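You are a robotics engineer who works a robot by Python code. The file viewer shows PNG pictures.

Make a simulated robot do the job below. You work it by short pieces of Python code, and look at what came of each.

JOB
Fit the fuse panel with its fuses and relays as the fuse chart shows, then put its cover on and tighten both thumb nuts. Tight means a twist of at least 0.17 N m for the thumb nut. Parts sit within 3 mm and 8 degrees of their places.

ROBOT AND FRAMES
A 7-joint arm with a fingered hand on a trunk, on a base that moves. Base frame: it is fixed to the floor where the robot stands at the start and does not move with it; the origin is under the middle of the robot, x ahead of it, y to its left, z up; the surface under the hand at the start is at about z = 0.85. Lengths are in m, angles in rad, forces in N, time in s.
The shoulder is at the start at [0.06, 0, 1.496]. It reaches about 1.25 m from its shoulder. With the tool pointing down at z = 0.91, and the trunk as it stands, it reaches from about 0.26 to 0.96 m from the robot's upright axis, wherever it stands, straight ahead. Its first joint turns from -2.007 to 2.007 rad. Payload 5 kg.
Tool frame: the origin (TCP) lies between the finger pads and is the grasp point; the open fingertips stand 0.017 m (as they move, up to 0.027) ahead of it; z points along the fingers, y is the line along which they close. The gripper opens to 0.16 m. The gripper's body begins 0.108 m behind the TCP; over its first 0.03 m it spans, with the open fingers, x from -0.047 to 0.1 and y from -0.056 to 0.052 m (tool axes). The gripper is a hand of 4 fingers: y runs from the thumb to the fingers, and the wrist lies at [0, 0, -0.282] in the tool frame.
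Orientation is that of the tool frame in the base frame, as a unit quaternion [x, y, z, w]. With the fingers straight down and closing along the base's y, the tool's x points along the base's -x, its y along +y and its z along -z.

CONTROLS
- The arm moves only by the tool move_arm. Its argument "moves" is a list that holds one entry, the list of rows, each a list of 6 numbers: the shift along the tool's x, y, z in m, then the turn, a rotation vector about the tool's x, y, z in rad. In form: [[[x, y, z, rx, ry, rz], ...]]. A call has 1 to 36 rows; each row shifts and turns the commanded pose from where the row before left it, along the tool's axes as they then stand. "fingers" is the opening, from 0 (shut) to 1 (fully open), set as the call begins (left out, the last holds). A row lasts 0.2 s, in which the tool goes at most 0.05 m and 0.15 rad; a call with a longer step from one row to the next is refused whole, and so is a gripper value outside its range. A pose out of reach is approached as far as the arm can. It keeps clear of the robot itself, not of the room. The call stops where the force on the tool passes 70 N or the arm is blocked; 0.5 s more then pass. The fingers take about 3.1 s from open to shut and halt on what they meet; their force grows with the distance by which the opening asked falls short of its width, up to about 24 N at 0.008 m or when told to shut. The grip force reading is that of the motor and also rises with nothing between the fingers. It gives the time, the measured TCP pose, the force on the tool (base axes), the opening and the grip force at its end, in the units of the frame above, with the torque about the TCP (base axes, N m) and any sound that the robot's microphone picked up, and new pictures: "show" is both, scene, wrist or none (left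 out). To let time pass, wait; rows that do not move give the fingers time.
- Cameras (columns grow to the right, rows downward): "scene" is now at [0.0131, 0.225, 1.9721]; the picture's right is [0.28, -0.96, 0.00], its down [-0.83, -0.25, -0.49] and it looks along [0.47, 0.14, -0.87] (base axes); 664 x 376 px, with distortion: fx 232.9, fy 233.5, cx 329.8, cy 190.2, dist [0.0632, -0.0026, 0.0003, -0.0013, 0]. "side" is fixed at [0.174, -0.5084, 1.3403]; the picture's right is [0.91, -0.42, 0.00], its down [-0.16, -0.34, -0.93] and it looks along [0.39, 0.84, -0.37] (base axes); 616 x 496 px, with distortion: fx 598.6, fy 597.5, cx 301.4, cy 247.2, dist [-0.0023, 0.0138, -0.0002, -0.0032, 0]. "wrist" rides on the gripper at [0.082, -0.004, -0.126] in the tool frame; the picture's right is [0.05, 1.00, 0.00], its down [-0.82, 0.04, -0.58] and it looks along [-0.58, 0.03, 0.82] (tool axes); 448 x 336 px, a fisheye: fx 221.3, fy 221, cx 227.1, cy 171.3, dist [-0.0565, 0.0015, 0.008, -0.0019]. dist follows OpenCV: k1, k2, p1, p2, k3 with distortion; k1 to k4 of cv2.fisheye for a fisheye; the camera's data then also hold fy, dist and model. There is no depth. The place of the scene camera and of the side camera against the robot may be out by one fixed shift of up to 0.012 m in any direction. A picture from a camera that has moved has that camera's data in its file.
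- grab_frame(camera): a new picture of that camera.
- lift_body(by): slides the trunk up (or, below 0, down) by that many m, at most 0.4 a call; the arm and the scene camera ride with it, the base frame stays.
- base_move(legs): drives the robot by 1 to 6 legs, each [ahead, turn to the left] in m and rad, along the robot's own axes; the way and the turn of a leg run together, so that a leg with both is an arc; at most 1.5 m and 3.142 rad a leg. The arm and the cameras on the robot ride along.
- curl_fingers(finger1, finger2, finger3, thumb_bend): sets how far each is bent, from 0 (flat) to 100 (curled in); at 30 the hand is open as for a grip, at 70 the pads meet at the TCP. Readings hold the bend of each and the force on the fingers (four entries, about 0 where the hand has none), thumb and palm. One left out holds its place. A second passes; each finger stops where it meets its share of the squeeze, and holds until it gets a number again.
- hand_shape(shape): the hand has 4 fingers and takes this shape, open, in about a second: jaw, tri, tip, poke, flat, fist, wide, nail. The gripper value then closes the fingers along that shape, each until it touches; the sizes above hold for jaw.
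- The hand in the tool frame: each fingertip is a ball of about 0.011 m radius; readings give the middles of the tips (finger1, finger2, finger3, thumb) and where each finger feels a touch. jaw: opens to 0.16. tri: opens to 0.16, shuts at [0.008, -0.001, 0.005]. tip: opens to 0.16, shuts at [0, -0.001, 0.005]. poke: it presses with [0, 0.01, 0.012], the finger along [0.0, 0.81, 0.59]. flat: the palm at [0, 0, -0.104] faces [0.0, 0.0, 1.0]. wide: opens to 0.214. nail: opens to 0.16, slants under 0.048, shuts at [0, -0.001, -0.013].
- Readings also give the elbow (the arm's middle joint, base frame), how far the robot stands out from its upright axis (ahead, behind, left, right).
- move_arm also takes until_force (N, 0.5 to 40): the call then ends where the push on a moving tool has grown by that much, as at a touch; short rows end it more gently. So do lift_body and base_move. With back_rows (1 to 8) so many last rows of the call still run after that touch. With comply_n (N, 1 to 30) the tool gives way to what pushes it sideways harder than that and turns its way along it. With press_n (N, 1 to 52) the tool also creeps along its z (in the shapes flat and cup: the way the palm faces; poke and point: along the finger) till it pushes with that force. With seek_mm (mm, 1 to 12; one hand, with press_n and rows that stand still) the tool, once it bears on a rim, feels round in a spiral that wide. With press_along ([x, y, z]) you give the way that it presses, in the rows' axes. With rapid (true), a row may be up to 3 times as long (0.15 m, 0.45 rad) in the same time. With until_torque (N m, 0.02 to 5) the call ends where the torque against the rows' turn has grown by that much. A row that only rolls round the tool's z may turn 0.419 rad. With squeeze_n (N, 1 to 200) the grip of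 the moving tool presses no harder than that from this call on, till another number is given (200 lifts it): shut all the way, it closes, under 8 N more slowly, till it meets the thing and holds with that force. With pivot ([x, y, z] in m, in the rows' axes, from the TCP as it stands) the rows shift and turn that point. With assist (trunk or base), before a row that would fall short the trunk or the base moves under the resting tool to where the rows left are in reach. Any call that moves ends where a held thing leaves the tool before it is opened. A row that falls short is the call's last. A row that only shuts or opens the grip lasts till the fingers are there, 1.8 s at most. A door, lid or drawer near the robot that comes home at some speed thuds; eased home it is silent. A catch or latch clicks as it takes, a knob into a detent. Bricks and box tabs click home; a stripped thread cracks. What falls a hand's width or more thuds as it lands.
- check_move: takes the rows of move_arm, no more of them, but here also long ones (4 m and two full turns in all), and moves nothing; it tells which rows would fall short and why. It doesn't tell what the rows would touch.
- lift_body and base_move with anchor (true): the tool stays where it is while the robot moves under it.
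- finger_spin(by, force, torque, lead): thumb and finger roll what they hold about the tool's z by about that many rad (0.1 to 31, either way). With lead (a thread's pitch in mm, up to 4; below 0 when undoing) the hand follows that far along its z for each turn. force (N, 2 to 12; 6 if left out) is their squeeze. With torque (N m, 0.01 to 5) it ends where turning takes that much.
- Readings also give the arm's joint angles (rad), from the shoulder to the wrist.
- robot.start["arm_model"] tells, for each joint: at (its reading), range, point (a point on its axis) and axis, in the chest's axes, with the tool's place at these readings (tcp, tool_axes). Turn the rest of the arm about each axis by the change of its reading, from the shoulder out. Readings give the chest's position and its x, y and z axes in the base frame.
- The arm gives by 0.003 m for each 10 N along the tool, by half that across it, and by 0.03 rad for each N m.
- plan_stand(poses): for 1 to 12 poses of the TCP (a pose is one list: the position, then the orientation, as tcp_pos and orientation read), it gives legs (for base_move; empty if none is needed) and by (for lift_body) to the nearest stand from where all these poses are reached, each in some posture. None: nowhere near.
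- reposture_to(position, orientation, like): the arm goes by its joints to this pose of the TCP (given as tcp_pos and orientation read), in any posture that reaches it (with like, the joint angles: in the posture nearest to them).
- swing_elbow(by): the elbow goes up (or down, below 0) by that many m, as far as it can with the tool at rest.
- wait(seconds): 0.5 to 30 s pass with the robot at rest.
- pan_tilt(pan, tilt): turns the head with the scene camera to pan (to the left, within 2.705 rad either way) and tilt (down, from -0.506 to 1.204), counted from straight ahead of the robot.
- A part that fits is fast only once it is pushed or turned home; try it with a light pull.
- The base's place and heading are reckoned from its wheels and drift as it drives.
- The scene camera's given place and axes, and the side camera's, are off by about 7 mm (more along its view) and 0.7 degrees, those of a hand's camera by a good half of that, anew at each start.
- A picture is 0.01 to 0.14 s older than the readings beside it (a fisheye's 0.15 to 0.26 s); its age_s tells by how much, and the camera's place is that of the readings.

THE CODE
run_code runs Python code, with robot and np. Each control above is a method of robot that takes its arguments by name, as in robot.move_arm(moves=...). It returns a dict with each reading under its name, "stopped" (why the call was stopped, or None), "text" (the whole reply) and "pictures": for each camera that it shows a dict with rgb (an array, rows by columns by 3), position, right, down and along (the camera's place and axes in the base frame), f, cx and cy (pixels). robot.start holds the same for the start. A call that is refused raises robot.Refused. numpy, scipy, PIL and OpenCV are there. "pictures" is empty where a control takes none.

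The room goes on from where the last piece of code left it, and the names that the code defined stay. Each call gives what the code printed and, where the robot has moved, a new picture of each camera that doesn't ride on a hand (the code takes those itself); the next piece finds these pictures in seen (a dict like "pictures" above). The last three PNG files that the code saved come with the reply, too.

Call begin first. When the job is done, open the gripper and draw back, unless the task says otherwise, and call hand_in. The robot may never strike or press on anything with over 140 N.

Request:
begin()

```text
The code runs in /workdir/runs/start0.
t: 0.0
tcp_pos: [0.6116, -0.0332, 1.1461]
orientation: [0.0, 1.0, 0.001, -0.001]
ft_force: [0.4, -0.4, 0.3]
wrist_torque: [0.01, 0.01, 0.02]
gripper_width: 0.1599
gripper_force: 0.0
shape: jaw
bend: [30.0, 30.0, 30.0, 30.0]
finger forces: [0.0, 0.0, 0.1, 0.0, 0.0, 0.0]
fingertips: [[0.0297, 0.0907, 0.0065], [0.0002, 0.0901, 0.0079], [-0.0299, 0.09, 0.0075], [-0.0001, -0.0926, 0.0036]]
joint angles: [0.119, 0.707, 0.066, 2.093, -0.127, 0.346, -1.518]
elbow: [0.4118, -0.0386, 1.8464]
trunk travel left (down, up): [-0.851, 0.139]
robot x, y, heading: [-0.0006, 0.0006, -0.004]
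stands out: [0.666, 0.31, 0.35, 0.35]
chest position: [-0.0005, 0.0004, 1.4958]
chest axes: [[1.0, 0.0, -0.0001], [0.0, 1.0, -0.0001], [0.0001, 0.0001, 1.0]]
head pan, tilt: [0.29, 1.054]
at 0 s; pictures: scene, side
```

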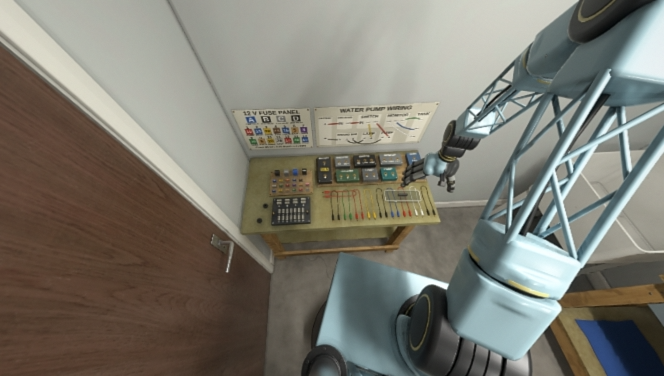

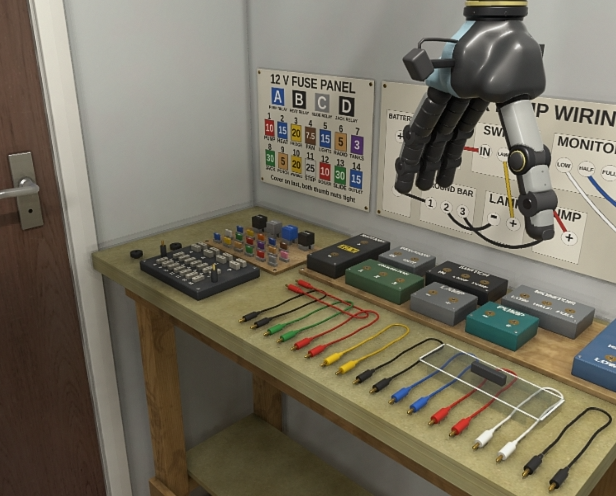

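```python
import numpy as np, cv2, os
from PIL import Image
print(robot.start.keys())
for k,v in robot.start.items():
    if k!='pictures': print(k, v)
for k,v in robot.start['pictures'].items():
    print(k, {a:b for a,b in v.items() if a!='rgb'})
def save(img,name,scale=1,box=None):
    if box is not None:
        img=img[box[1]:box[3],box[0]:box[2]]
    im=Image.fromarray(img)
    if scale!=1: im=im.resize((int(im.width*scale),int(im.height*scale)),Image.BICUBIC)
    im.save(name)
s=robot.grab_frame(camera='side')
print(s.keys())
w=robot.grab_frame(camera='wrist')
print(w.keys())
```

```text
dict_keys(['stopped', 'text', 't', 'tcp_pos', 'orientation', 'ft_force', 'wrist_torque', 'gripper_width', 'gripper_force', 'shape', 'bend', 'finger forces', 'fingertips', 'joint angles', 'elbow', 'trunk travel left (down, up)', 'robot x, y, heading', 'stands out', 'chest position', 'chest axes', 'head pan, tilt', 'pictures', 'arm_model'])
stopped None
text t: 0.0
tcp_pos: [0.6116, -0.0332, 1.1461]
orientation: [0.0, 1.0, 0.001, -0.001]
ft_force: [0.4, -0.4, 0.3]
wrist_torque: [0.01, 0.01, 0.02]
gripper_width: 0.1599
gripper_force: 0.0
shape: jaw
bend: [30.0, 30.0, 30.0, 30.0]
finger forces: [0.0, 0.0, 0.1, 0.0, 0.0, 0.0]
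fingertips: [[0.0297, 0.0907, 0.0065], [0.0002, 0.0901, 0.0079], [-0.0299, 0.09, 0.0075], [-0.0001, -0.0926, 0.0036]]
joint angles: [0.119, 0.707, 0.066, 2.093, -0.127, 0.346, -1.518]
elbow: [0.4118, -0.0386, 1.8464]
trunk travel left (down, up): [-0.851, 0.139]
robot x, y, heading: [-0.0006, 0.0006, -0.004]
stands out: [0.666, 0.31, 0.35, 0.35]
chest position: [-0.0005, 0.0004, 1.4958]
chest axes: [[1.0, 0.0, -0.0001], [0.0, 1.0, -0.0001], [0.0001, 0.0001, 1.0]]
head pan, tilt: [0.29, 1.054]
t 0.0
tcp_pos [0.6116, -0.0332, 1.1461]
orientation [0.0, 1.0, 0.001, -0.001]
ft_force [0.4, -0.4, 0.3]
wrist_torque [0.01, 0.01, 0.02]
gripper_width 0.1599
gripper_force 0.0
shape jaw
bend [30.0, 30.0, 30.0, 30.0]
finger forces [0.0, 0.0, 0.1, 0.0, 0.0, 0.0]
fingertips [[0.0297, 0.0907, 0.0065], [0.0002, 0.0901, 0.0079], [-0.0299, 0.09, 0.0075], [-0.0001, -0.0926, 0.0036]]
joint angles [0.119, 0.707, 0.066, 2.093, -0.127, 0.346, -1.518]
elbow [0.4118, -0.0386, 1.8464]
trunk travel left (down, up) [-0.851, 0.139]
robot x, y, heading [-0.0006, 0.0006, -0.004]
stands out [0.666, 0.31, 0.35, 0.35]
chest position [-0.0005, 0.0004, 1.4958]
chest axes [[1.0, 0.0, -0.0001], [0.0, 1.0, -0.0001], [0.0001, 0.0001, 1.0]]
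head pan, tilt [0.29, 1.054]
arm_model {'at': [0.11798, 0.70756, 0.06632, 2.09248, -0.12671, 0.34505, -1.51913], 'range': [[-1.95477, 1.95477], [-0.31416, 2.70526], [-2.56563, 2.56563], [0.03491, 2.56563], [-2.86234, 2.86234], [-2.00713, 2.00713], [-3.00197, 3.00197]], 'point': [[0.0599, -0.0001, -0.0999], [0.0599, -0.0001, 0.0001], [0.1565, -0.0116, 0.1139], [0.4149, -0.0394, 0.3514], [0.5053, -0.0401, 0.2272], [0.6112, -0.0345, -0.0677], [0.6112, -0.0345, -0.1377]], 'axis': [[0.0001, 0.0001, -1.0], [0.1177, 0.993, 0.0001], [0.6454, -0.0766, 0.76], [0.0675, 0.9968, 0.0431], [0.3379, 0.0179, -0.941], [-0.0517, 0.9987, 0.0004], [0.0002, 0.0004, -1.0]], 'slides': [False, False, False, False, False, False, False], 'tcp': [0.6113, -0.0344, -0.3494], 'tool_axes': [[-1.0, -0.0001, -0.0002], [-0.0001, 1.0, 0.0004], [0.0002, 0.0004, -1.0]]}
scene {'position': array([0.0131, 0.225 , 1.9721]), 'right': array([ 0.2849, -0.9585,  0.    ]), 'down': array([-0.8338, -0.2479, -0.4932]), 'along': array([ 0.4728,  0.1405, -0.8699]), 'f': 232.9, 'cx': 329.8, 'cy': 190.2, 'fy': 233.5, 'dist': array([ 0.0632, -0.0026,  0.0003, -0.0013,  0.    ]), 'model': 'radial', 'age_s': 0.043}
wrist {'position': array([ 0.5304, -0.0395,  1.2721]), 'right': array([-5.230e-02,  9.987e-01, -5.000e-04]), 'down': array([0.8153, 0.0429, 0.5775]), 'along': array([ 0.5767,  0.0298, -0.8164]), 'f': 221.3, 'cx': 227.1, 'cy': 171.3, 'fy': 221.0, 'dist': array([-0.0565,  0.0015,  0.008 , -0.0019]), 'model': 'fisheye', 'age_s': 0.211}
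side {'position': array([ 0.174 , -0.5084,  1.3403]), 'right': array([ 0.9053, -0.4247,  0.    ]), 'down': array([-0.1587, -0.3383, -0.9275]), 'along': array([ 0.3939,  0.8397, -0.3737]), 'f': 598.6, 'cx': 301.4, 'cy': 247.2, 'fy': 597.5, 'dist': array([-0.0023,  0.0138, -0.0002, -0.0032,  0.    ]), 'model': 'radial', 'age_s': 0.029}
dict_keys(['stopped', 'text', 'taken', 'pictures'])
dict_keys(['stopped', 'text', 'taken', 'pictures'])
at 0 s; pictures: none, as the robot has not moved
```

```python
S=s['pictures']['side']; W=w['pictures']['wrist']
save(S['rgb'],'a.png',6,(245,55,390,220))
save(S['rgb'],'b.png',5,(110,195,340,315))
save(W['rgb'],'c.png',2.5)
```

```text
at 0 s; pictures: a.png, b.png, c.png
```

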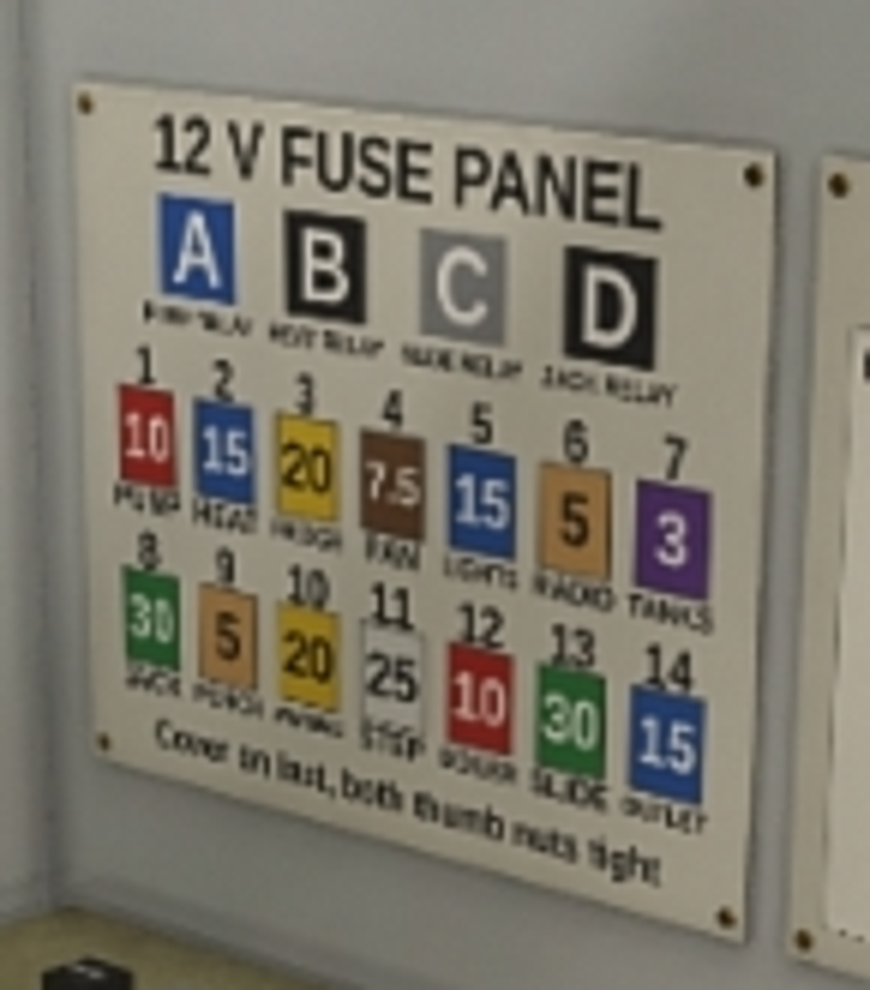

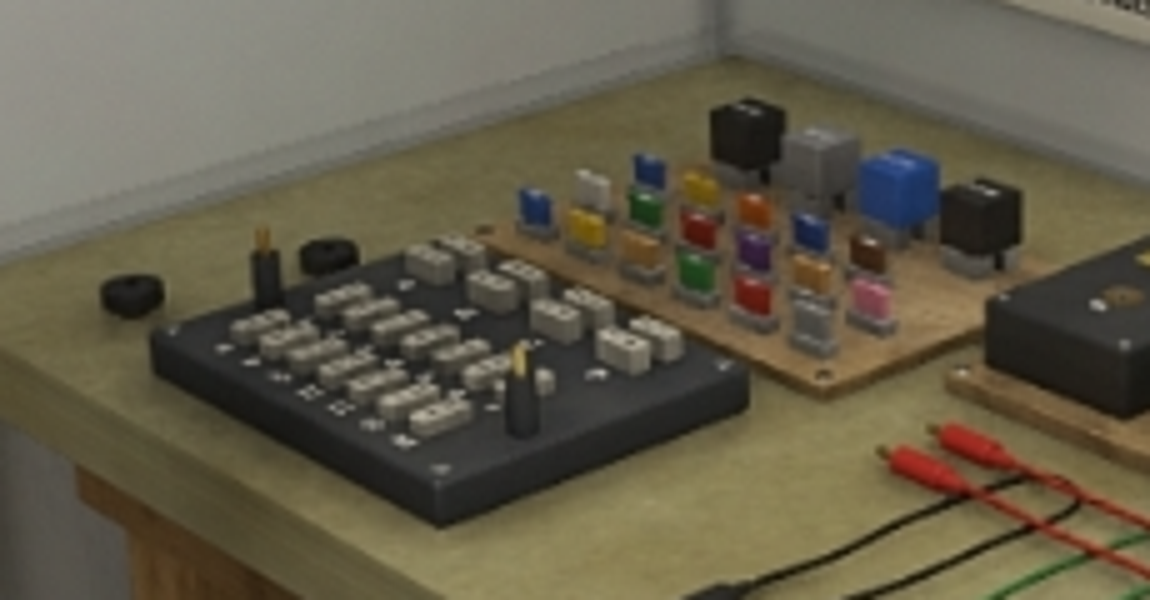

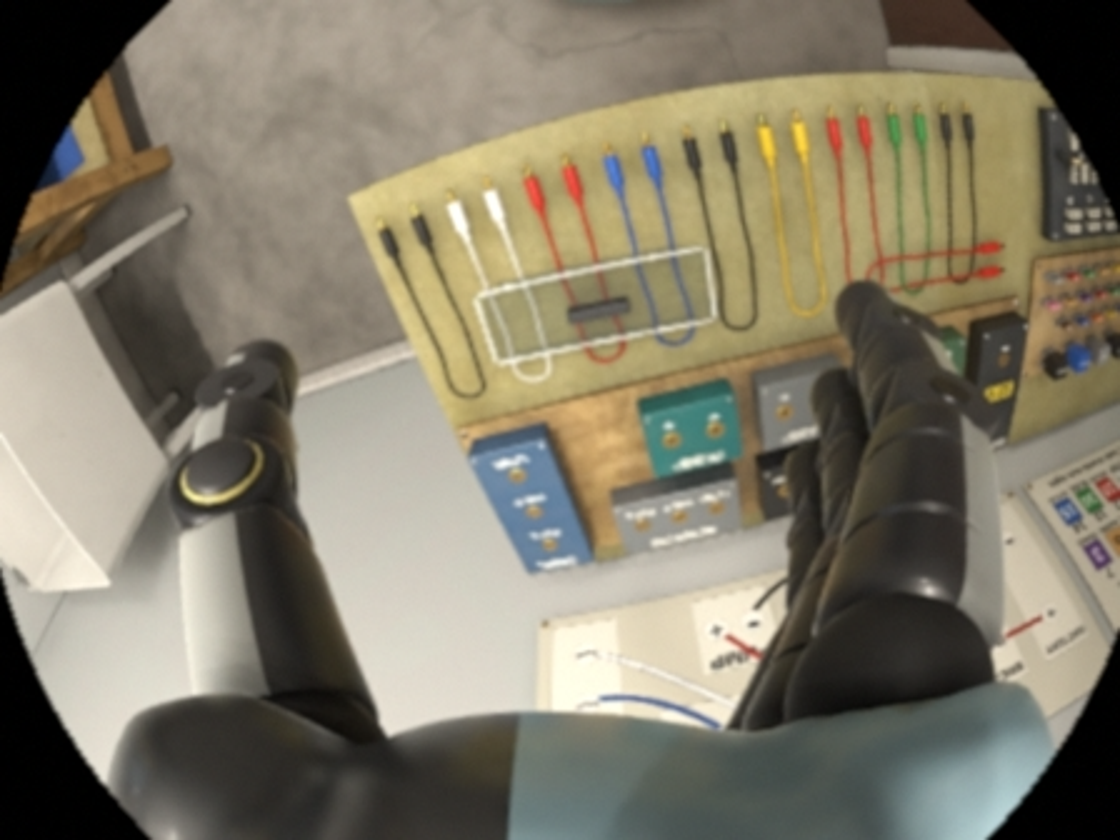

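```python
from scipy.spatial.transform import Rotation as Rot
import pickle, time
def camR(c): return np.array([c['right'],c['down'],c['along']])
def project(c,P):
    P=np.asarray(P,float); sh=P.shape[:-1]; P=P.reshape(-1,3)
    X=(P-c['position'])@camR(c).T
    d=c['dist']
    if c['model']=='fisheye':
        r=np.hypot(X[:,0],X[:,1]); th=np.arctan2(r,X[:,2])
        td=th*(1+d[0]*th**2+d[1]*th**4+d[2]*th**6+d[3]*th**8)
        sc=td/np.maximum(r,1e-12); x=X[:,0]*sc; y=X[:,1]*sc
        bad=th>1.5
    else:
        a=X[:,0]/X[:,2]; b=X[:,1]/X[:,2]; r2=a*a+b*b
        k=1+d[0]*r2+d[1]*r2**2+d[4]*r2**3
        x=a*k+2*d[2]*a*b+d[3]*(r2+2*a*a); y=b*k+d[2]*(r2+2*b*b)+2*d[3]*a*b
        bad=X[:,2]<=0
    uv=np.stack([c['f']*x+c['cx'],c['fy']*y+c['cy']],-1); uv[bad]=-1e4
    return uv.reshape(sh+(2,))
def ray(c,uv):
    uv=np.asarray(uv,float).reshape(-1,2)
    K=np.array([[c['f'],0,c['cx']],[0,c['fy'],c['cy']],[0,0,1]])
    if c['model']=='fisheye':
        x=(uv[:,0]-c['cx'])/c['f']; y=(uv[:,1]-c['cy'])/c['fy']; td=np.hypot(x,y); th=td.copy(); d=c['dist']
        for _ in range(20):
            f=th*(1+d[0]*th**2+d[1]*th**4+d[2]*th**6+d[3]*th**8)-td
            th-=f/(1+3*d[0]*th**2+5*d[1]*th**4+7*d[2]*th**6+9*d[3]*th**8)
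        s_=np.sin(th)/np.maximum(td,1e-12)
        X=np.stack([x*s_,y*s_,np.cos(th)],-1)
    else:
        n=cv2.undistortPoints(uv.reshape(-1,1,2),K,np.array(c['dist'])).reshape(-1,2)
        X=np.c_[n,np.ones(len(n))]; X/=np.linalg.norm(X,axis=1)[:,None]
    return X@camR(c)
def onz(c,uv,z):
    r=ray(c,uv); t=(z-c['position'][2])/r[:,2]
    return c['position']+r*t[:,None]
def tri(obs):
    A=np.zeros((3,3));b=np.zeros(3)
    for c,uv in obs:
        r=ray(c,uv)[0]; M=np.eye(3)-np.outer(r,r); A+=M; b+=M@c['position']
    return np.linalg.solve(A,b)
def ortho(c,z,xr,yr,res,grid=0.05):
    xs=np.arange(xr[1],xr[0],-res); ys=np.arange(yr[1],yr[0],-res)
    X,Y=np.meshgrid(xs,ys,indexing='ij')
    uv=project(c,np.stack([X,Y,np.full_like(X,z)],-1)).astype(np.float32)
    im=cv2.remap(c['rgb'],uv[...,0],uv[...,1],cv2.INTER_CUBIC)
    if grid:
        for x in np.arange(np.ceil(xr[0]/grid)*grid,xr[1],grid):
            r=int(round((xr[1]-x)/res)); cv2.line(im,(0,r),(12,r),(255,255,0),1); cv2.putText(im,'%.3f'%x,(14,r+4),0,0.4,(255,255,0),1)
            for y in np.arange(np.ceil(yr[0]/grid)*grid,yr[1],grid):
                q=int(round((yr[1]-y)/res)); cv2.drawMarker(im,(q,r),(0,255,255),cv2.MARKER_CROSS,5,1)
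        for y in np.arange(np.ceil(yr[0]/grid)*grid,yr[1],grid):
            q=int(round((yr[1]-y)/res)); cv2.line(im,(q,0),(q,12),(255,255,0),1); cv2.putText(im,'%.3f'%y,(q-18,24),0,0.4,(255,255,0),1)
    return im
SC=robot.start['pictures']['scene']
save(ortho(SC,0.85,(0.3,1.0),(-0.35,0.85),0.001,0.1),'a.png')
save(ortho(S,0.85,(0.3,1.0),(-0.35,0.85),0.001,0.1),'b.png')
save(ortho(W,0.85,(0.3,1.0),(-0.35,0.85),0.001,0.1),'c.png')
```

```text
at 0 s; pictures: a.png, b.png, c.png
```

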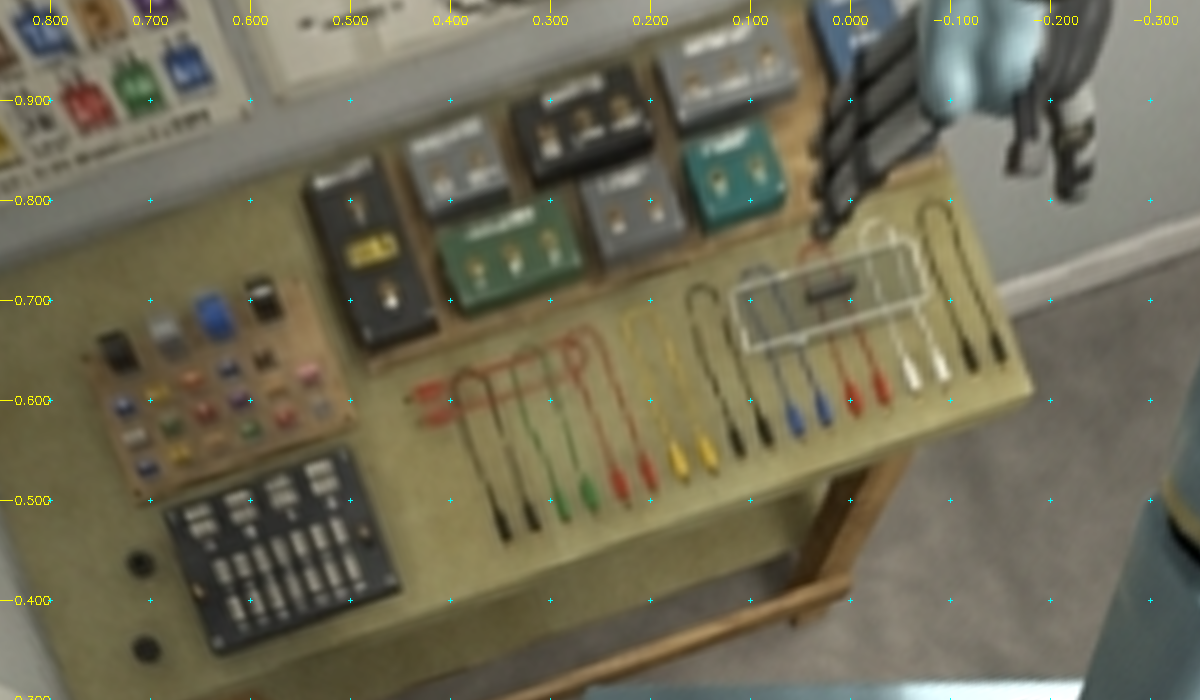

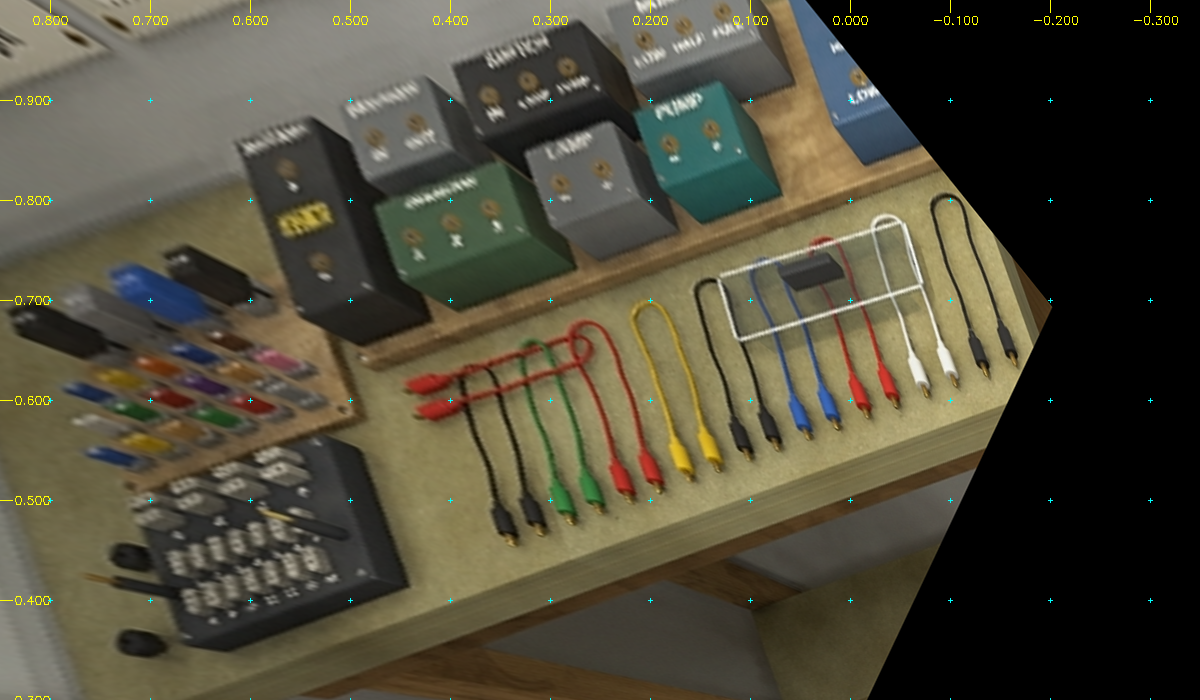

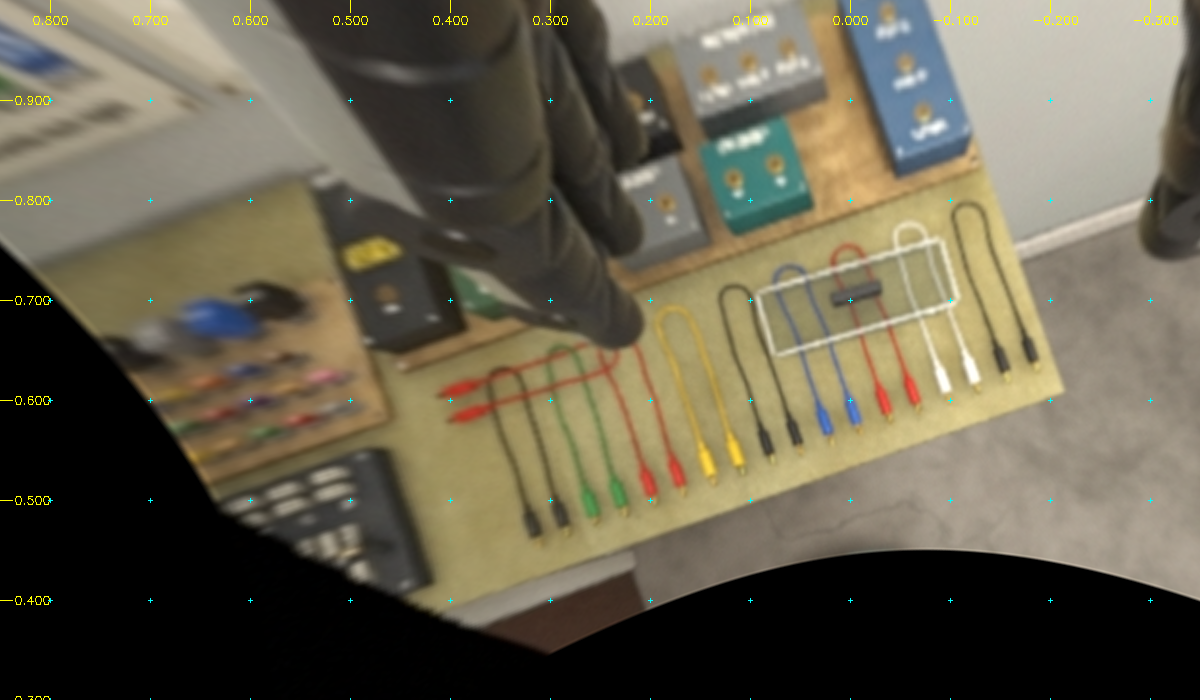

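```python
LAST=robot.start
def upd(r):
    global LAST
    LAST=r; return r
def pose(r=None):
    r=r or LAST
    return np.array(r['tcp_pos'],float), Rot.from_quat(r['orientation'])
def Rdown(yaw):
    # yaw 0: tool x along -x, y along +y
    return Rot.from_euler('z',yaw)*Rot.from_quat([0,1,0,0])
def rows_to(p0,R0,p1,R1,step=0.04,astep=0.12):
    rv=(R0.inv()*R1).as_rotvec()
    n=int(max(1,np.ceil(np.linalg.norm(p1-p0)/step),np.ceil(np.linalg.norm(rv)/astep)))
    rows=[];R=R0
    for i in range(n):
        rows.append(list(R.inv().apply((p1-p0)/n))+list(rv/n)); R=R*Rot.from_rotvec(rv/n)
    return [[float(x) for x in r] for r in rows]
def brief(r=None):
    r=r or LAST
    print('t',r['t'],'p',r['tcp_pos'],'q',r['orientation'],'F',r['ft_force'],'T',r['wrist_torque'],'w',r['gripper_width'],'g',r['gripper_force'],'stop',r['stopped'])
def goto(p,R=None,step=0.04,astep=0.12,**kw):
    p0,R0=pose(); R=R0 if R is None else R
    rows=rows_to(p0,R0,np.array(p,float),R,step,astep)
    while rows:
        r=upd(robot.move_arm(moves=[rows[:36]],**kw)); rows=rows[36:]
        if r['stopped']: print('STOPPED',r['stopped']); break
    return r
def grab(cam='wrist'):
    return robot.grab_frame(camera=cam)['pictures'][cam]
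Z6=[0,0,0,0,0,0]
ims=[];ims2=[]
for sh in ['tip','nail']:
    r=upd(robot.hand_shape(shape=sh)); print(r['text'])
    r=upd(robot.move_arm(moves=[[Z6]*3],fingers=0.12)); print(r['text'])
    r=upd(robot.wait(seconds=1.5)); print(r['text'])
    ims.append(grab()['rgb']); ims2.append(grab('side')['rgb'][0:280,350:616])
save(np.hstack(ims),'a.png',1.7); save(np.hstack(ims2),'b.png',2.5)
```

```text
t: 0.9
tcp_pos: [0.6116, -0.0332, 1.1461]
orientation: [0.0, 1.0, 0.001, -0.001]
ft_force: [0.5, 0.2, -0.6]
wrist_torque: [-0.01, 0.01, 0.02]
gripper_width: 0.1599
gripper_force: 0.0
shape: tip
bend: [3.0, 30.0, 3.0, 25.0]
finger forces: [0.0, 0.0, 0.0, 0.0, 0.0, 0.0]
fingertips: [[0.0297, 0.1222, -0.0138], [0.0002, 0.0901, 0.0079], [-0.0302, 0.1232, -0.0141], [0.0004, -0.0926, 0.0038]]
joint angles: [0.119, 0.707, 0.066, 2.093, -0.127, 0.346, -1.52]
elbow: [0.4118, -0.0386, 1.8464]
trunk travel left (down, up): [-0.851, 0.139]
robot x, y, heading: [-0.0006, 0.0006, -0.004]
stands out: [0.666, 0.31, 0.35, 0.35]
chest position: [-0.0004, 0.0004, 1.4958]
chest axes: [[1.0, 0.0, -0.0001], [0.0, 1.0, 0.0], [0.0001, 0.0, 1.0]]
head pan, tilt: [0.29, 1.054]
t: 4.3
tcp_pos: [0.6116, -0.0333, 1.1461]
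orientation: [0.0, 1.0, 0.001, -0.001]
ft_force: [0.3, -0.3, 0.1]
mean force: [-0.03, 0.03, 0.04]
wrist_torque: [0.02, -0.01, 0.01]
gripper_width: 0.0191
gripper_force: 0.1
shape: tip
bend: [2.0, 66.0, 2.0, 65.0]
finger forces: [0.0, 0.0, 0.0, 0.0, 0.1, 0.0]
fingertips: [[0.0292, 0.1245, -0.0149], [0.0002, 0.0181, 0.0065], [-0.0298, 0.1245, -0.0145], [-0.0003, -0.0225, 0.0038]]
joint angles: [0.119, 0.707, 0.066, 2.093, -0.127, 0.346, -1.518]
elbow: [0.4118, -0.0386, 1.8464]
joints allow a turn about the tool's z of: [5.76, -2.443]
trunk travel left (down, up): [-0.851, 0.139]
robot x, y, heading: [-0.0006, 0.0006, -0.004]
stands out: [0.666, 0.31, 0.35, 0.35]
chest position: [-0.0004, 0.0004, 1.4958]
chest axes: [[1.0, 0.0, -0.0001], [0.0, 1.0, -0.0001], [0.0001, 0.0001, 1.0]]
head pan, tilt: [0.29, 1.054]
t: 5.8
tcp_pos: [0.6116, -0.0332, 1.1461]
orientation: [0.0, 1.0, 0.001, -0.001]
ft_force: [0.5, -0.1, 0.3]
mean force: [0.08, -0.19, -0.02]
wrist_torque: [0.01, -0.01, 0.03]
gripper_width: 0.0185
gripper_force: 0.0
shape: tip
bend: [2.0, 66.0, 2.0, 65.0]
finger forces: [0.0, 0.0, 0.0, 0.0, 0.0, 0.0]
fingertips: [[0.0291, 0.1248, -0.0149], [-0.0001, 0.0197, 0.0065], [-0.0303, 0.1246, -0.0152], [-0.0003, -0.0225, 0.0038]]
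joint angles: [0.119, 0.707, 0.066, 2.093, -0.127, 0.346, -1.518]
elbow: [0.4118, -0.0386, 1.8464]
trunk travel left (down, up): [-0.851, 0.139]
robot x, y, heading: [-0.0006, 0.0006, -0.004]
stands out: [0.666, 0.31, 0.35, 0.35]
chest position: [-0.0004, 0.0004, 1.4958]
chest axes: [[1.0, 0.0, -0.0001], [0.0, 1.0, -0.0001], [0.0001, 0.0001, 1.0]]
head pan, tilt: [0.29, 1.054]
t: 6.8
tcp_pos: [0.6116, -0.0332, 1.1461]
orientation: [0.0, 1.0, 0.001, -0.001]
ft_force: [0.0, 0.2, -0.2]
wrist_torque: [0.0, 0.0, -0.01]
gripper_width: 0.1598
gripper_force: 0.0
shape: nail
bend: [2.0, 31.0, 2.0, 32.0]
finger forces: [0.1, 0.1, 0.0, 0.0, 0.0, 0.1]
fingertips: [[0.0291, 0.1248, -0.0149], [0.0003, 0.0887, 0.007], [-0.0303, 0.1246, -0.0152], [0.0001, -0.088, 0.0061]]
joint angles: [0.119, 0.707, 0.066, 2.093, -0.127, 0.346, -1.518]
elbow: [0.4118, -0.0386, 1.8464]
trunk travel left (down, up): [-0.851, 0.139]
robot x, y, heading: [-0.0006, 0.0006, -0.004]
stands out: [0.666, 0.31, 0.35, 0.35]
chest position: [-0.0005, 0.0004, 1.4958]
chest axes: [[1.0, 0.0, -0.0001], [0.0, 1.0, -0.0001], [0.0001, 0.0001, 1.0]]
head pan, tilt: [0.29, 1.054]
t: 10.7
tcp_pos: [0.6116, -0.0332, 1.1461]
orientation: [0.0, 1.0, 0.001, -0.001]
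ft_force: [-0.3, -0.4, -0.5]
mean force: [-0.15, 0.16, -0.09]
wrist_torque: [0.01, 0.02, -0.03]
gripper_width: 0.0188
gripper_force: 0.0
shape: nail
bend: [3.0, 71.0, 3.0, 56.0]
finger forces: [0.1, 0.1, 0.0, 0.1, 0.0, 0.1]
fingertips: [[0.0306, 0.1219, -0.0121], [0.0003, 0.0198, -0.0112], [-0.0304, 0.1222, -0.0117], [-0.0006, -0.0233, -0.0137]]
joint angles: [0.119, 0.707, 0.066, 2.093, -0.127, 0.346, -1.518]
elbow: [0.4118, -0.0386, 1.8464]
joints allow a turn about the tool's z of: [5.76, -2.443]
trunk travel left (down, up): [-0.851, 0.139]
robot x, y, heading: [-0.0006, 0.0006, -0.004]
stands out: [0.666, 0.31, 0.35, 0.35]
chest position: [-0.0004, 0.0004, 1.4958]
chest axes: [[1.0, 0.0, -0.0001], [0.0, 1.0, -0.0001], [0.0001, 0.0001, 1.0]]
head pan, tilt: [0.29, 1.054]
t: 12.2
tcp_pos: [0.6116, -0.0332, 1.1461]
orientation: [0.0, 1.0, 0.001, -0.001]
ft_force: [-0.2, 1.1, -0.2]
mean force: [-0.14, 0.08, 0.0]
wrist_torque: [-0.01, -0.02, 0.0]
gripper_width: 0.019
gripper_force: 0.0
shape: nail
bend: [1.0, 71.0, 1.0, 56.0]
finger forces: [0.0, 0.0, 0.0, 0.1, 0.1, 0.1]
fingertips: [[0.0297, 0.1247, -0.0147], [-0.0003, 0.0203, -0.012], [-0.0299, 0.1243, -0.0147], [-0.0006, -0.0233, -0.0137]]
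joint angles: [0.119, 0.707, 0.066, 2.093, -0.127, 0.346, -1.518]
elbow: [0.4118, -0.0386, 1.8464]
trunk travel left (down, up): [-0.851, 0.139]
robot x, y, heading: [-0.0006, 0.0006, -0.004]
stands out: [0.666, 0.31, 0.35, 0.35]
chest position: [-0.0004, 0.0004, 1.4958]
chest axes: [[1.0, 0.0, -0.0001], [0.0, 1.0, -0.0001], [0.0001, 0.0001, 1.0]]
head pan, tilt: [0.29, 1.054]
at 12 s; pictures: scene, side, a.png, b.png
```

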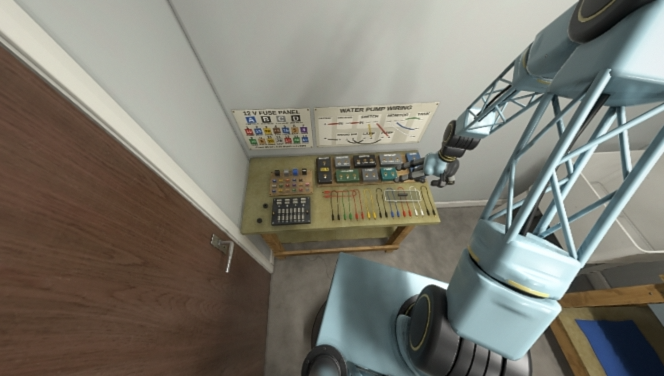

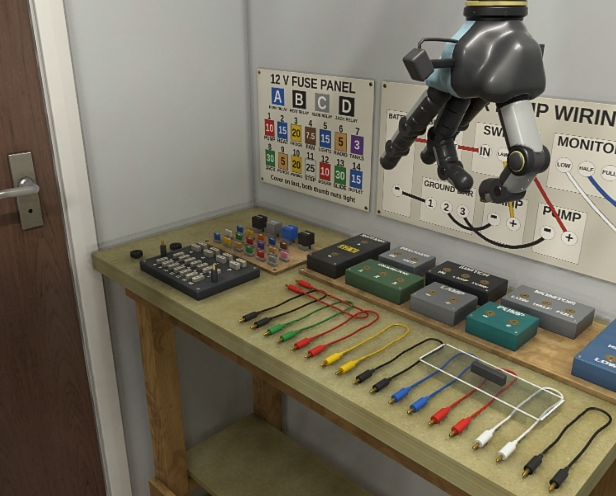

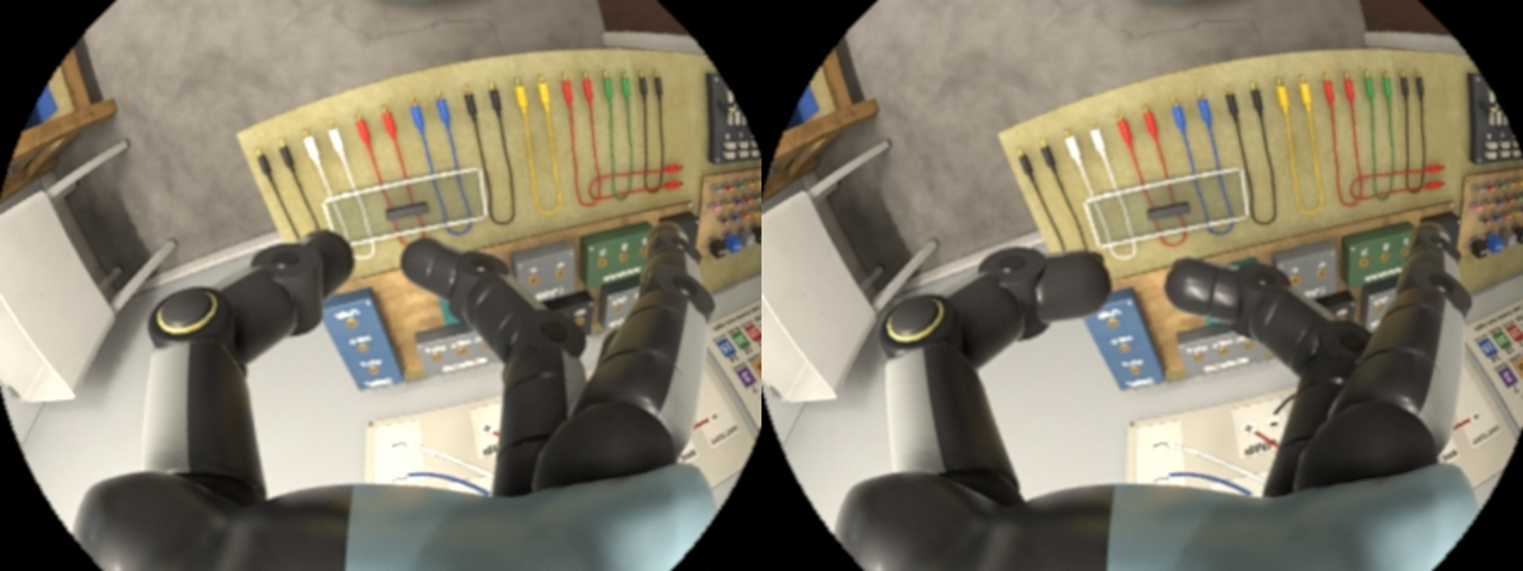

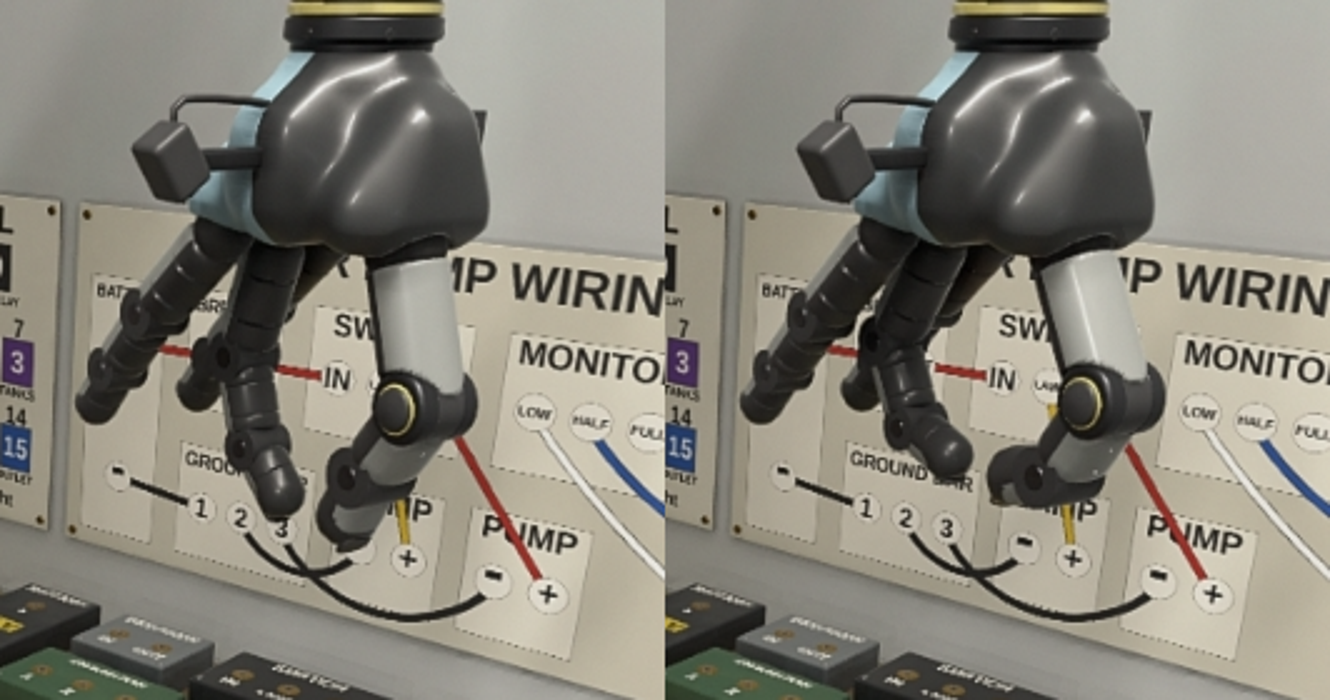

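```python
r=upd(robot.hand_shape(shape='tip'))
r=upd(robot.lift_body(by=-0.12,anchor=True)); print(r['text'])
YAW=0.345
p0,R0=pose()
rows=rows_to(p0,R0,np.array([0.46,0.55,1.05]),Rdown(YAW))
print(robot.check_move(moves=[rows])['text'])
r=goto([0.46,0.55,1.05],Rdown(YAW)); print(r['text'])
r=upd(robot.wait(seconds=0.5)); brief()
W=grab(); save(W['rgb'][::-1,::-1],'a.png',3)
```

```text
t: 15.5
tcp_pos: [0.6113, -0.0338, 1.1473]
orientation: [0.0, 1.0, 0.001, -0.001]
ft_force: [0.6, -0.5, -0.6]
wrist_torque: [0.01, 0.01, 0.01]
gripper_width: 0.16
gripper_force: 0.0
shape: tip
bend: [1.0, 30.0, 1.0, 30.0]
finger forces: [0.0, 0.0, 0.0, 0.0, 0.0, 0.1]
fingertips: [[0.0297, 0.1247, -0.0147], [0.0, 0.0913, 0.0056], [-0.0299, 0.1243, -0.0147], [0.0007, -0.0926, 0.003]]
joint angles: [0.155, 0.49, 0.112, 2.098, -0.098, 0.559, -1.545]
elbow: [0.3302, -0.0355, 1.7973]
trunk travel left (down, up): [-0.731, 0.259]
robot x, y, heading: [-0.0006, 0.0006, -0.004]
stands out: [0.666, 0.31, 0.35, 0.35]
chest position: [-0.0001, -0.0004, 1.3756]
chest axes: [[1.0, 0.0, -0.0001], [0.0, 1.0, -0.0001], [0.0001, 0.0001, 1.0]]
head pan, tilt: [0.29, 1.054]
every row is in reach
fingertips at the last pose, as now bent (base frame): [[0.389, 0.657, 1.062], [0.429, 0.635, 1.041], [0.445, 0.677, 1.062], [0.491, 0.462, 1.044]]
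t: 19.1
tcp_pos: [0.4602, 0.552, 1.0471]
orientation: [-0.172, 0.985, -0.005, 0.0]
ft_force: [0.2, 0.4, -0.7]
wrist_torque: [0.02, 0.04, 0.03]
gripper_width: 0.16
gripper_force: 0.1
shape: tip
bend: [1.0, 30.0, 1.0, 30.0]
finger forces: [0.0, 0.0, 0.0, 0.1, 0.1, 0.0]
fingertips: [[0.0297, 0.1247, -0.0147], [0.0, 0.0913, 0.0056], [-0.0299, 0.1243, -0.0147], [0.0007, -0.0926, 0.003]]
joint angles: [-0.848, 0.812, 0.133, 1.747, -0.183, 0.6, -0.826]
elbow: [0.3124, 0.2988, 1.6862]
joints allow a turn about the tool's z of: [4.887, -2.793]
trunk travel left (down, up): [-0.731, 0.259]
robot x, y, heading: [-0.0006, 0.0006, -0.004]
stands out: [0.522, 0.31, 0.696, 0.35]
chest position: [0.0007, 0.0009, 1.3753]
chest axes: [[1.0, -0.0001, -0.0001], [0.0001, 1.0, -0.0002], [0.0001, 0.0002, 1.0]]
head pan, tilt: [0.29, 1.054]
t 19.6 p [0.4602, 0.5518, 1.0476] q [-0.172, 0.985, -0.002, 0.0] F [-0.4, -0.7, -0.2] T [0.01, -0.01, -0.01] w 0.16 g 0.1 stop None
at 20 s; pictures: scene, side, a.png
```

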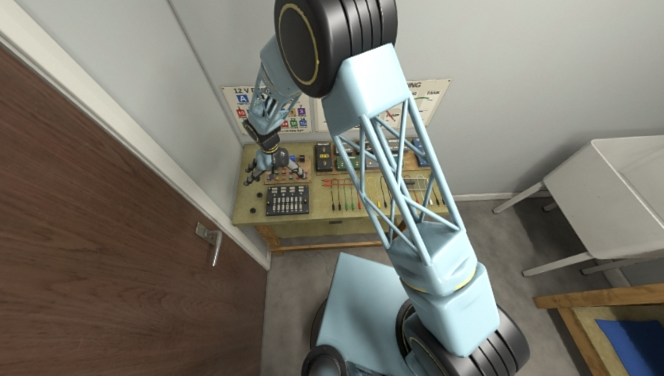

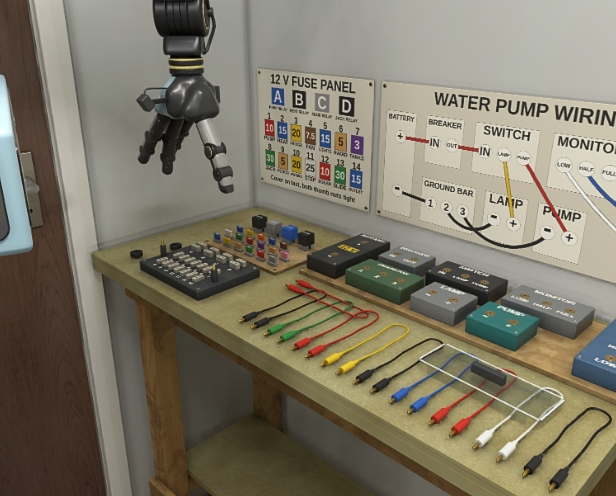

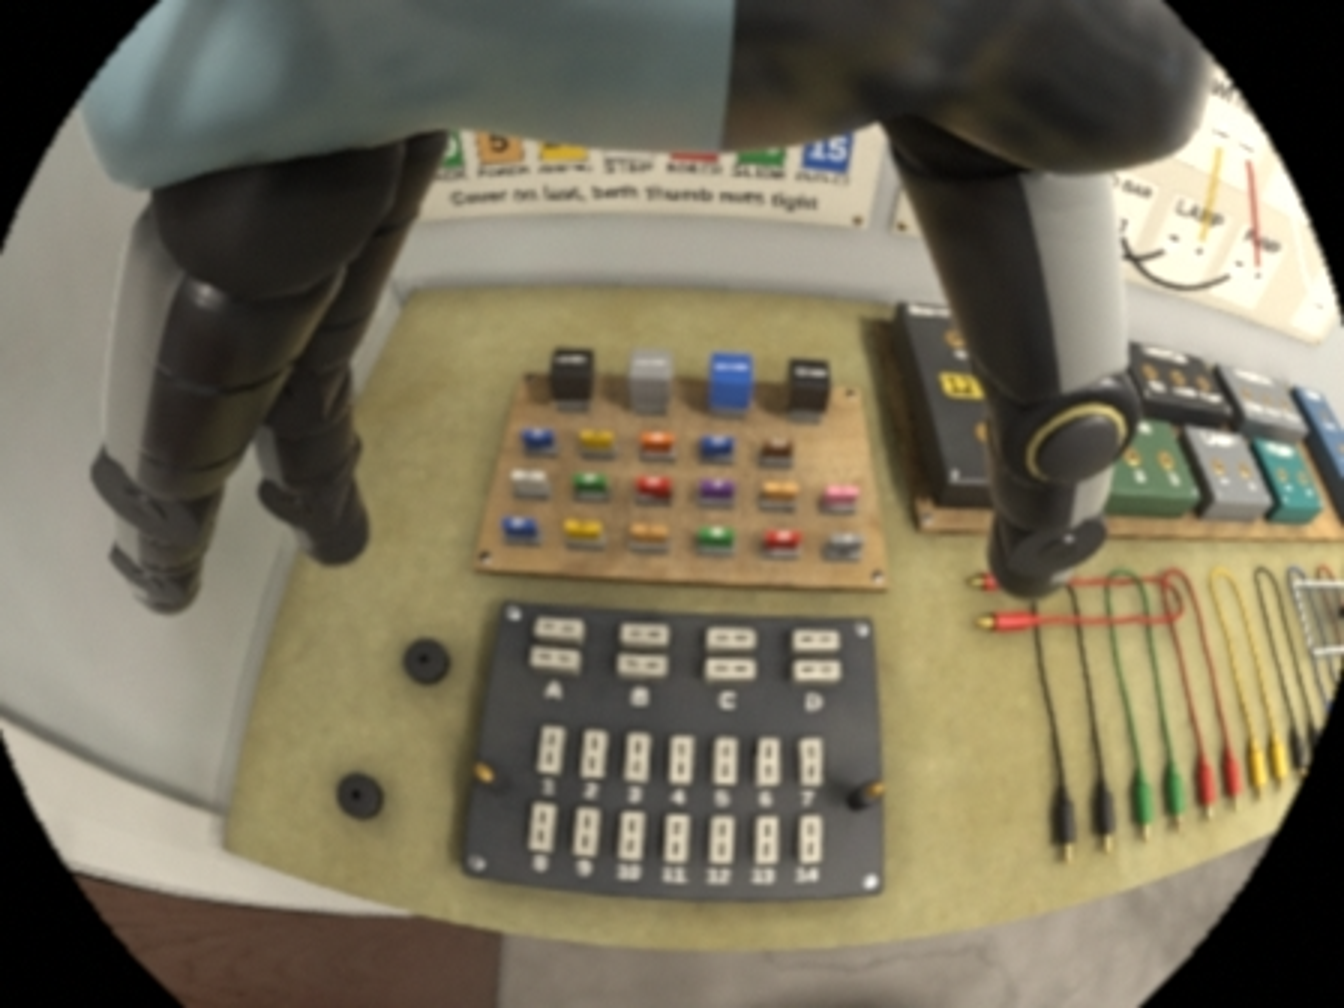

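```python
U=np.array([np.cos(YAW),np.sin(YAW),0]);V=np.array([-np.sin(YAW),np.cos(YAW),0]);EZ=np.array([0,0,1.])
def B(u,v,z): return u*U+v*V+z*EZ
def toB(p): 
    p=np.asarray(p); return np.stack([p@U,p@V,p[...,2]],-1)
VIEWS=[]
def snap(n=3,keep=True):
    upd(robot.wait(seconds=0.7))
    cs=[grab() for _ in range(n)]
    c=dict(cs[-1]); c['rgb']=np.mean([x['rgb'].astype(float) for x in cs],0).round().astype(np.uint8)
    c['tcp']=np.array(LAST['tcp_pos']); c['q']=np.array(LAST['orientation']); c['joints']=LAST['joint angles']; c['tips']=LAST['fingertips']
    if keep: VIEWS.append(c)
    return c
c=snap()
print(toB(onz(c,[[447-680/3,335-800/3],[447-680/3,335-490/3]],0.875)))
for (u,v,z) in [(0.62,0.36,0.97),(0.68,0.36,0.97),(0.76,0.36,0.97),(0.82,0.36,0.97)]:
    goto(B(u,v,z),Rdown(YAW)); c=snap(); brief()
save(VIEWS[1]['rgb'][::-1,::-1],'a.png',3)
save(VIEWS[3]['rgb'][::-1,::-1],'b.png',3)
save(VIEWS[4]['rgb'][::-1,::-1],'c.png',3)
```

```text
[[0.58087061 0.35041446 0.875     ]
 [0.74972027 0.35696707 0.875     ]]
t 21.8 p [0.4618, 0.5474, 0.9705] q [-0.172, 0.985, 0.002, 0.003] F [0.1, -0.8, 0.4] T [-0.01, -0.04, 0.04] w 0.16 g 0.1 stop None
t 23.2 p [0.5171, 0.5658, 0.9694] q [-0.172, 0.985, 0.001, -0.002] F [-1.0, 0.1, 0.2] T [-0.03, -0.01, 0.0] w 0.16 g 0.2 stop None
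t 25.0 p [0.5938, 0.5967, 0.9684] q [-0.172, 0.985, -0.001, 0.001] F [0.0, 0.0, 0.2] T [0.01, -0.01, 0.0] w 0.16 g 0.1 stop None
t 26.6 p [0.6489, 0.6168, 0.9702] q [-0.172, 0.985, -0.001, 0.001] F [0.1, 0.3, -0.1] T [-0.04, -0.03, 0.0] w 0.16 g 0.0 stop None
at 27 s; pictures: scene, side, a.png, b.png, c.png
```

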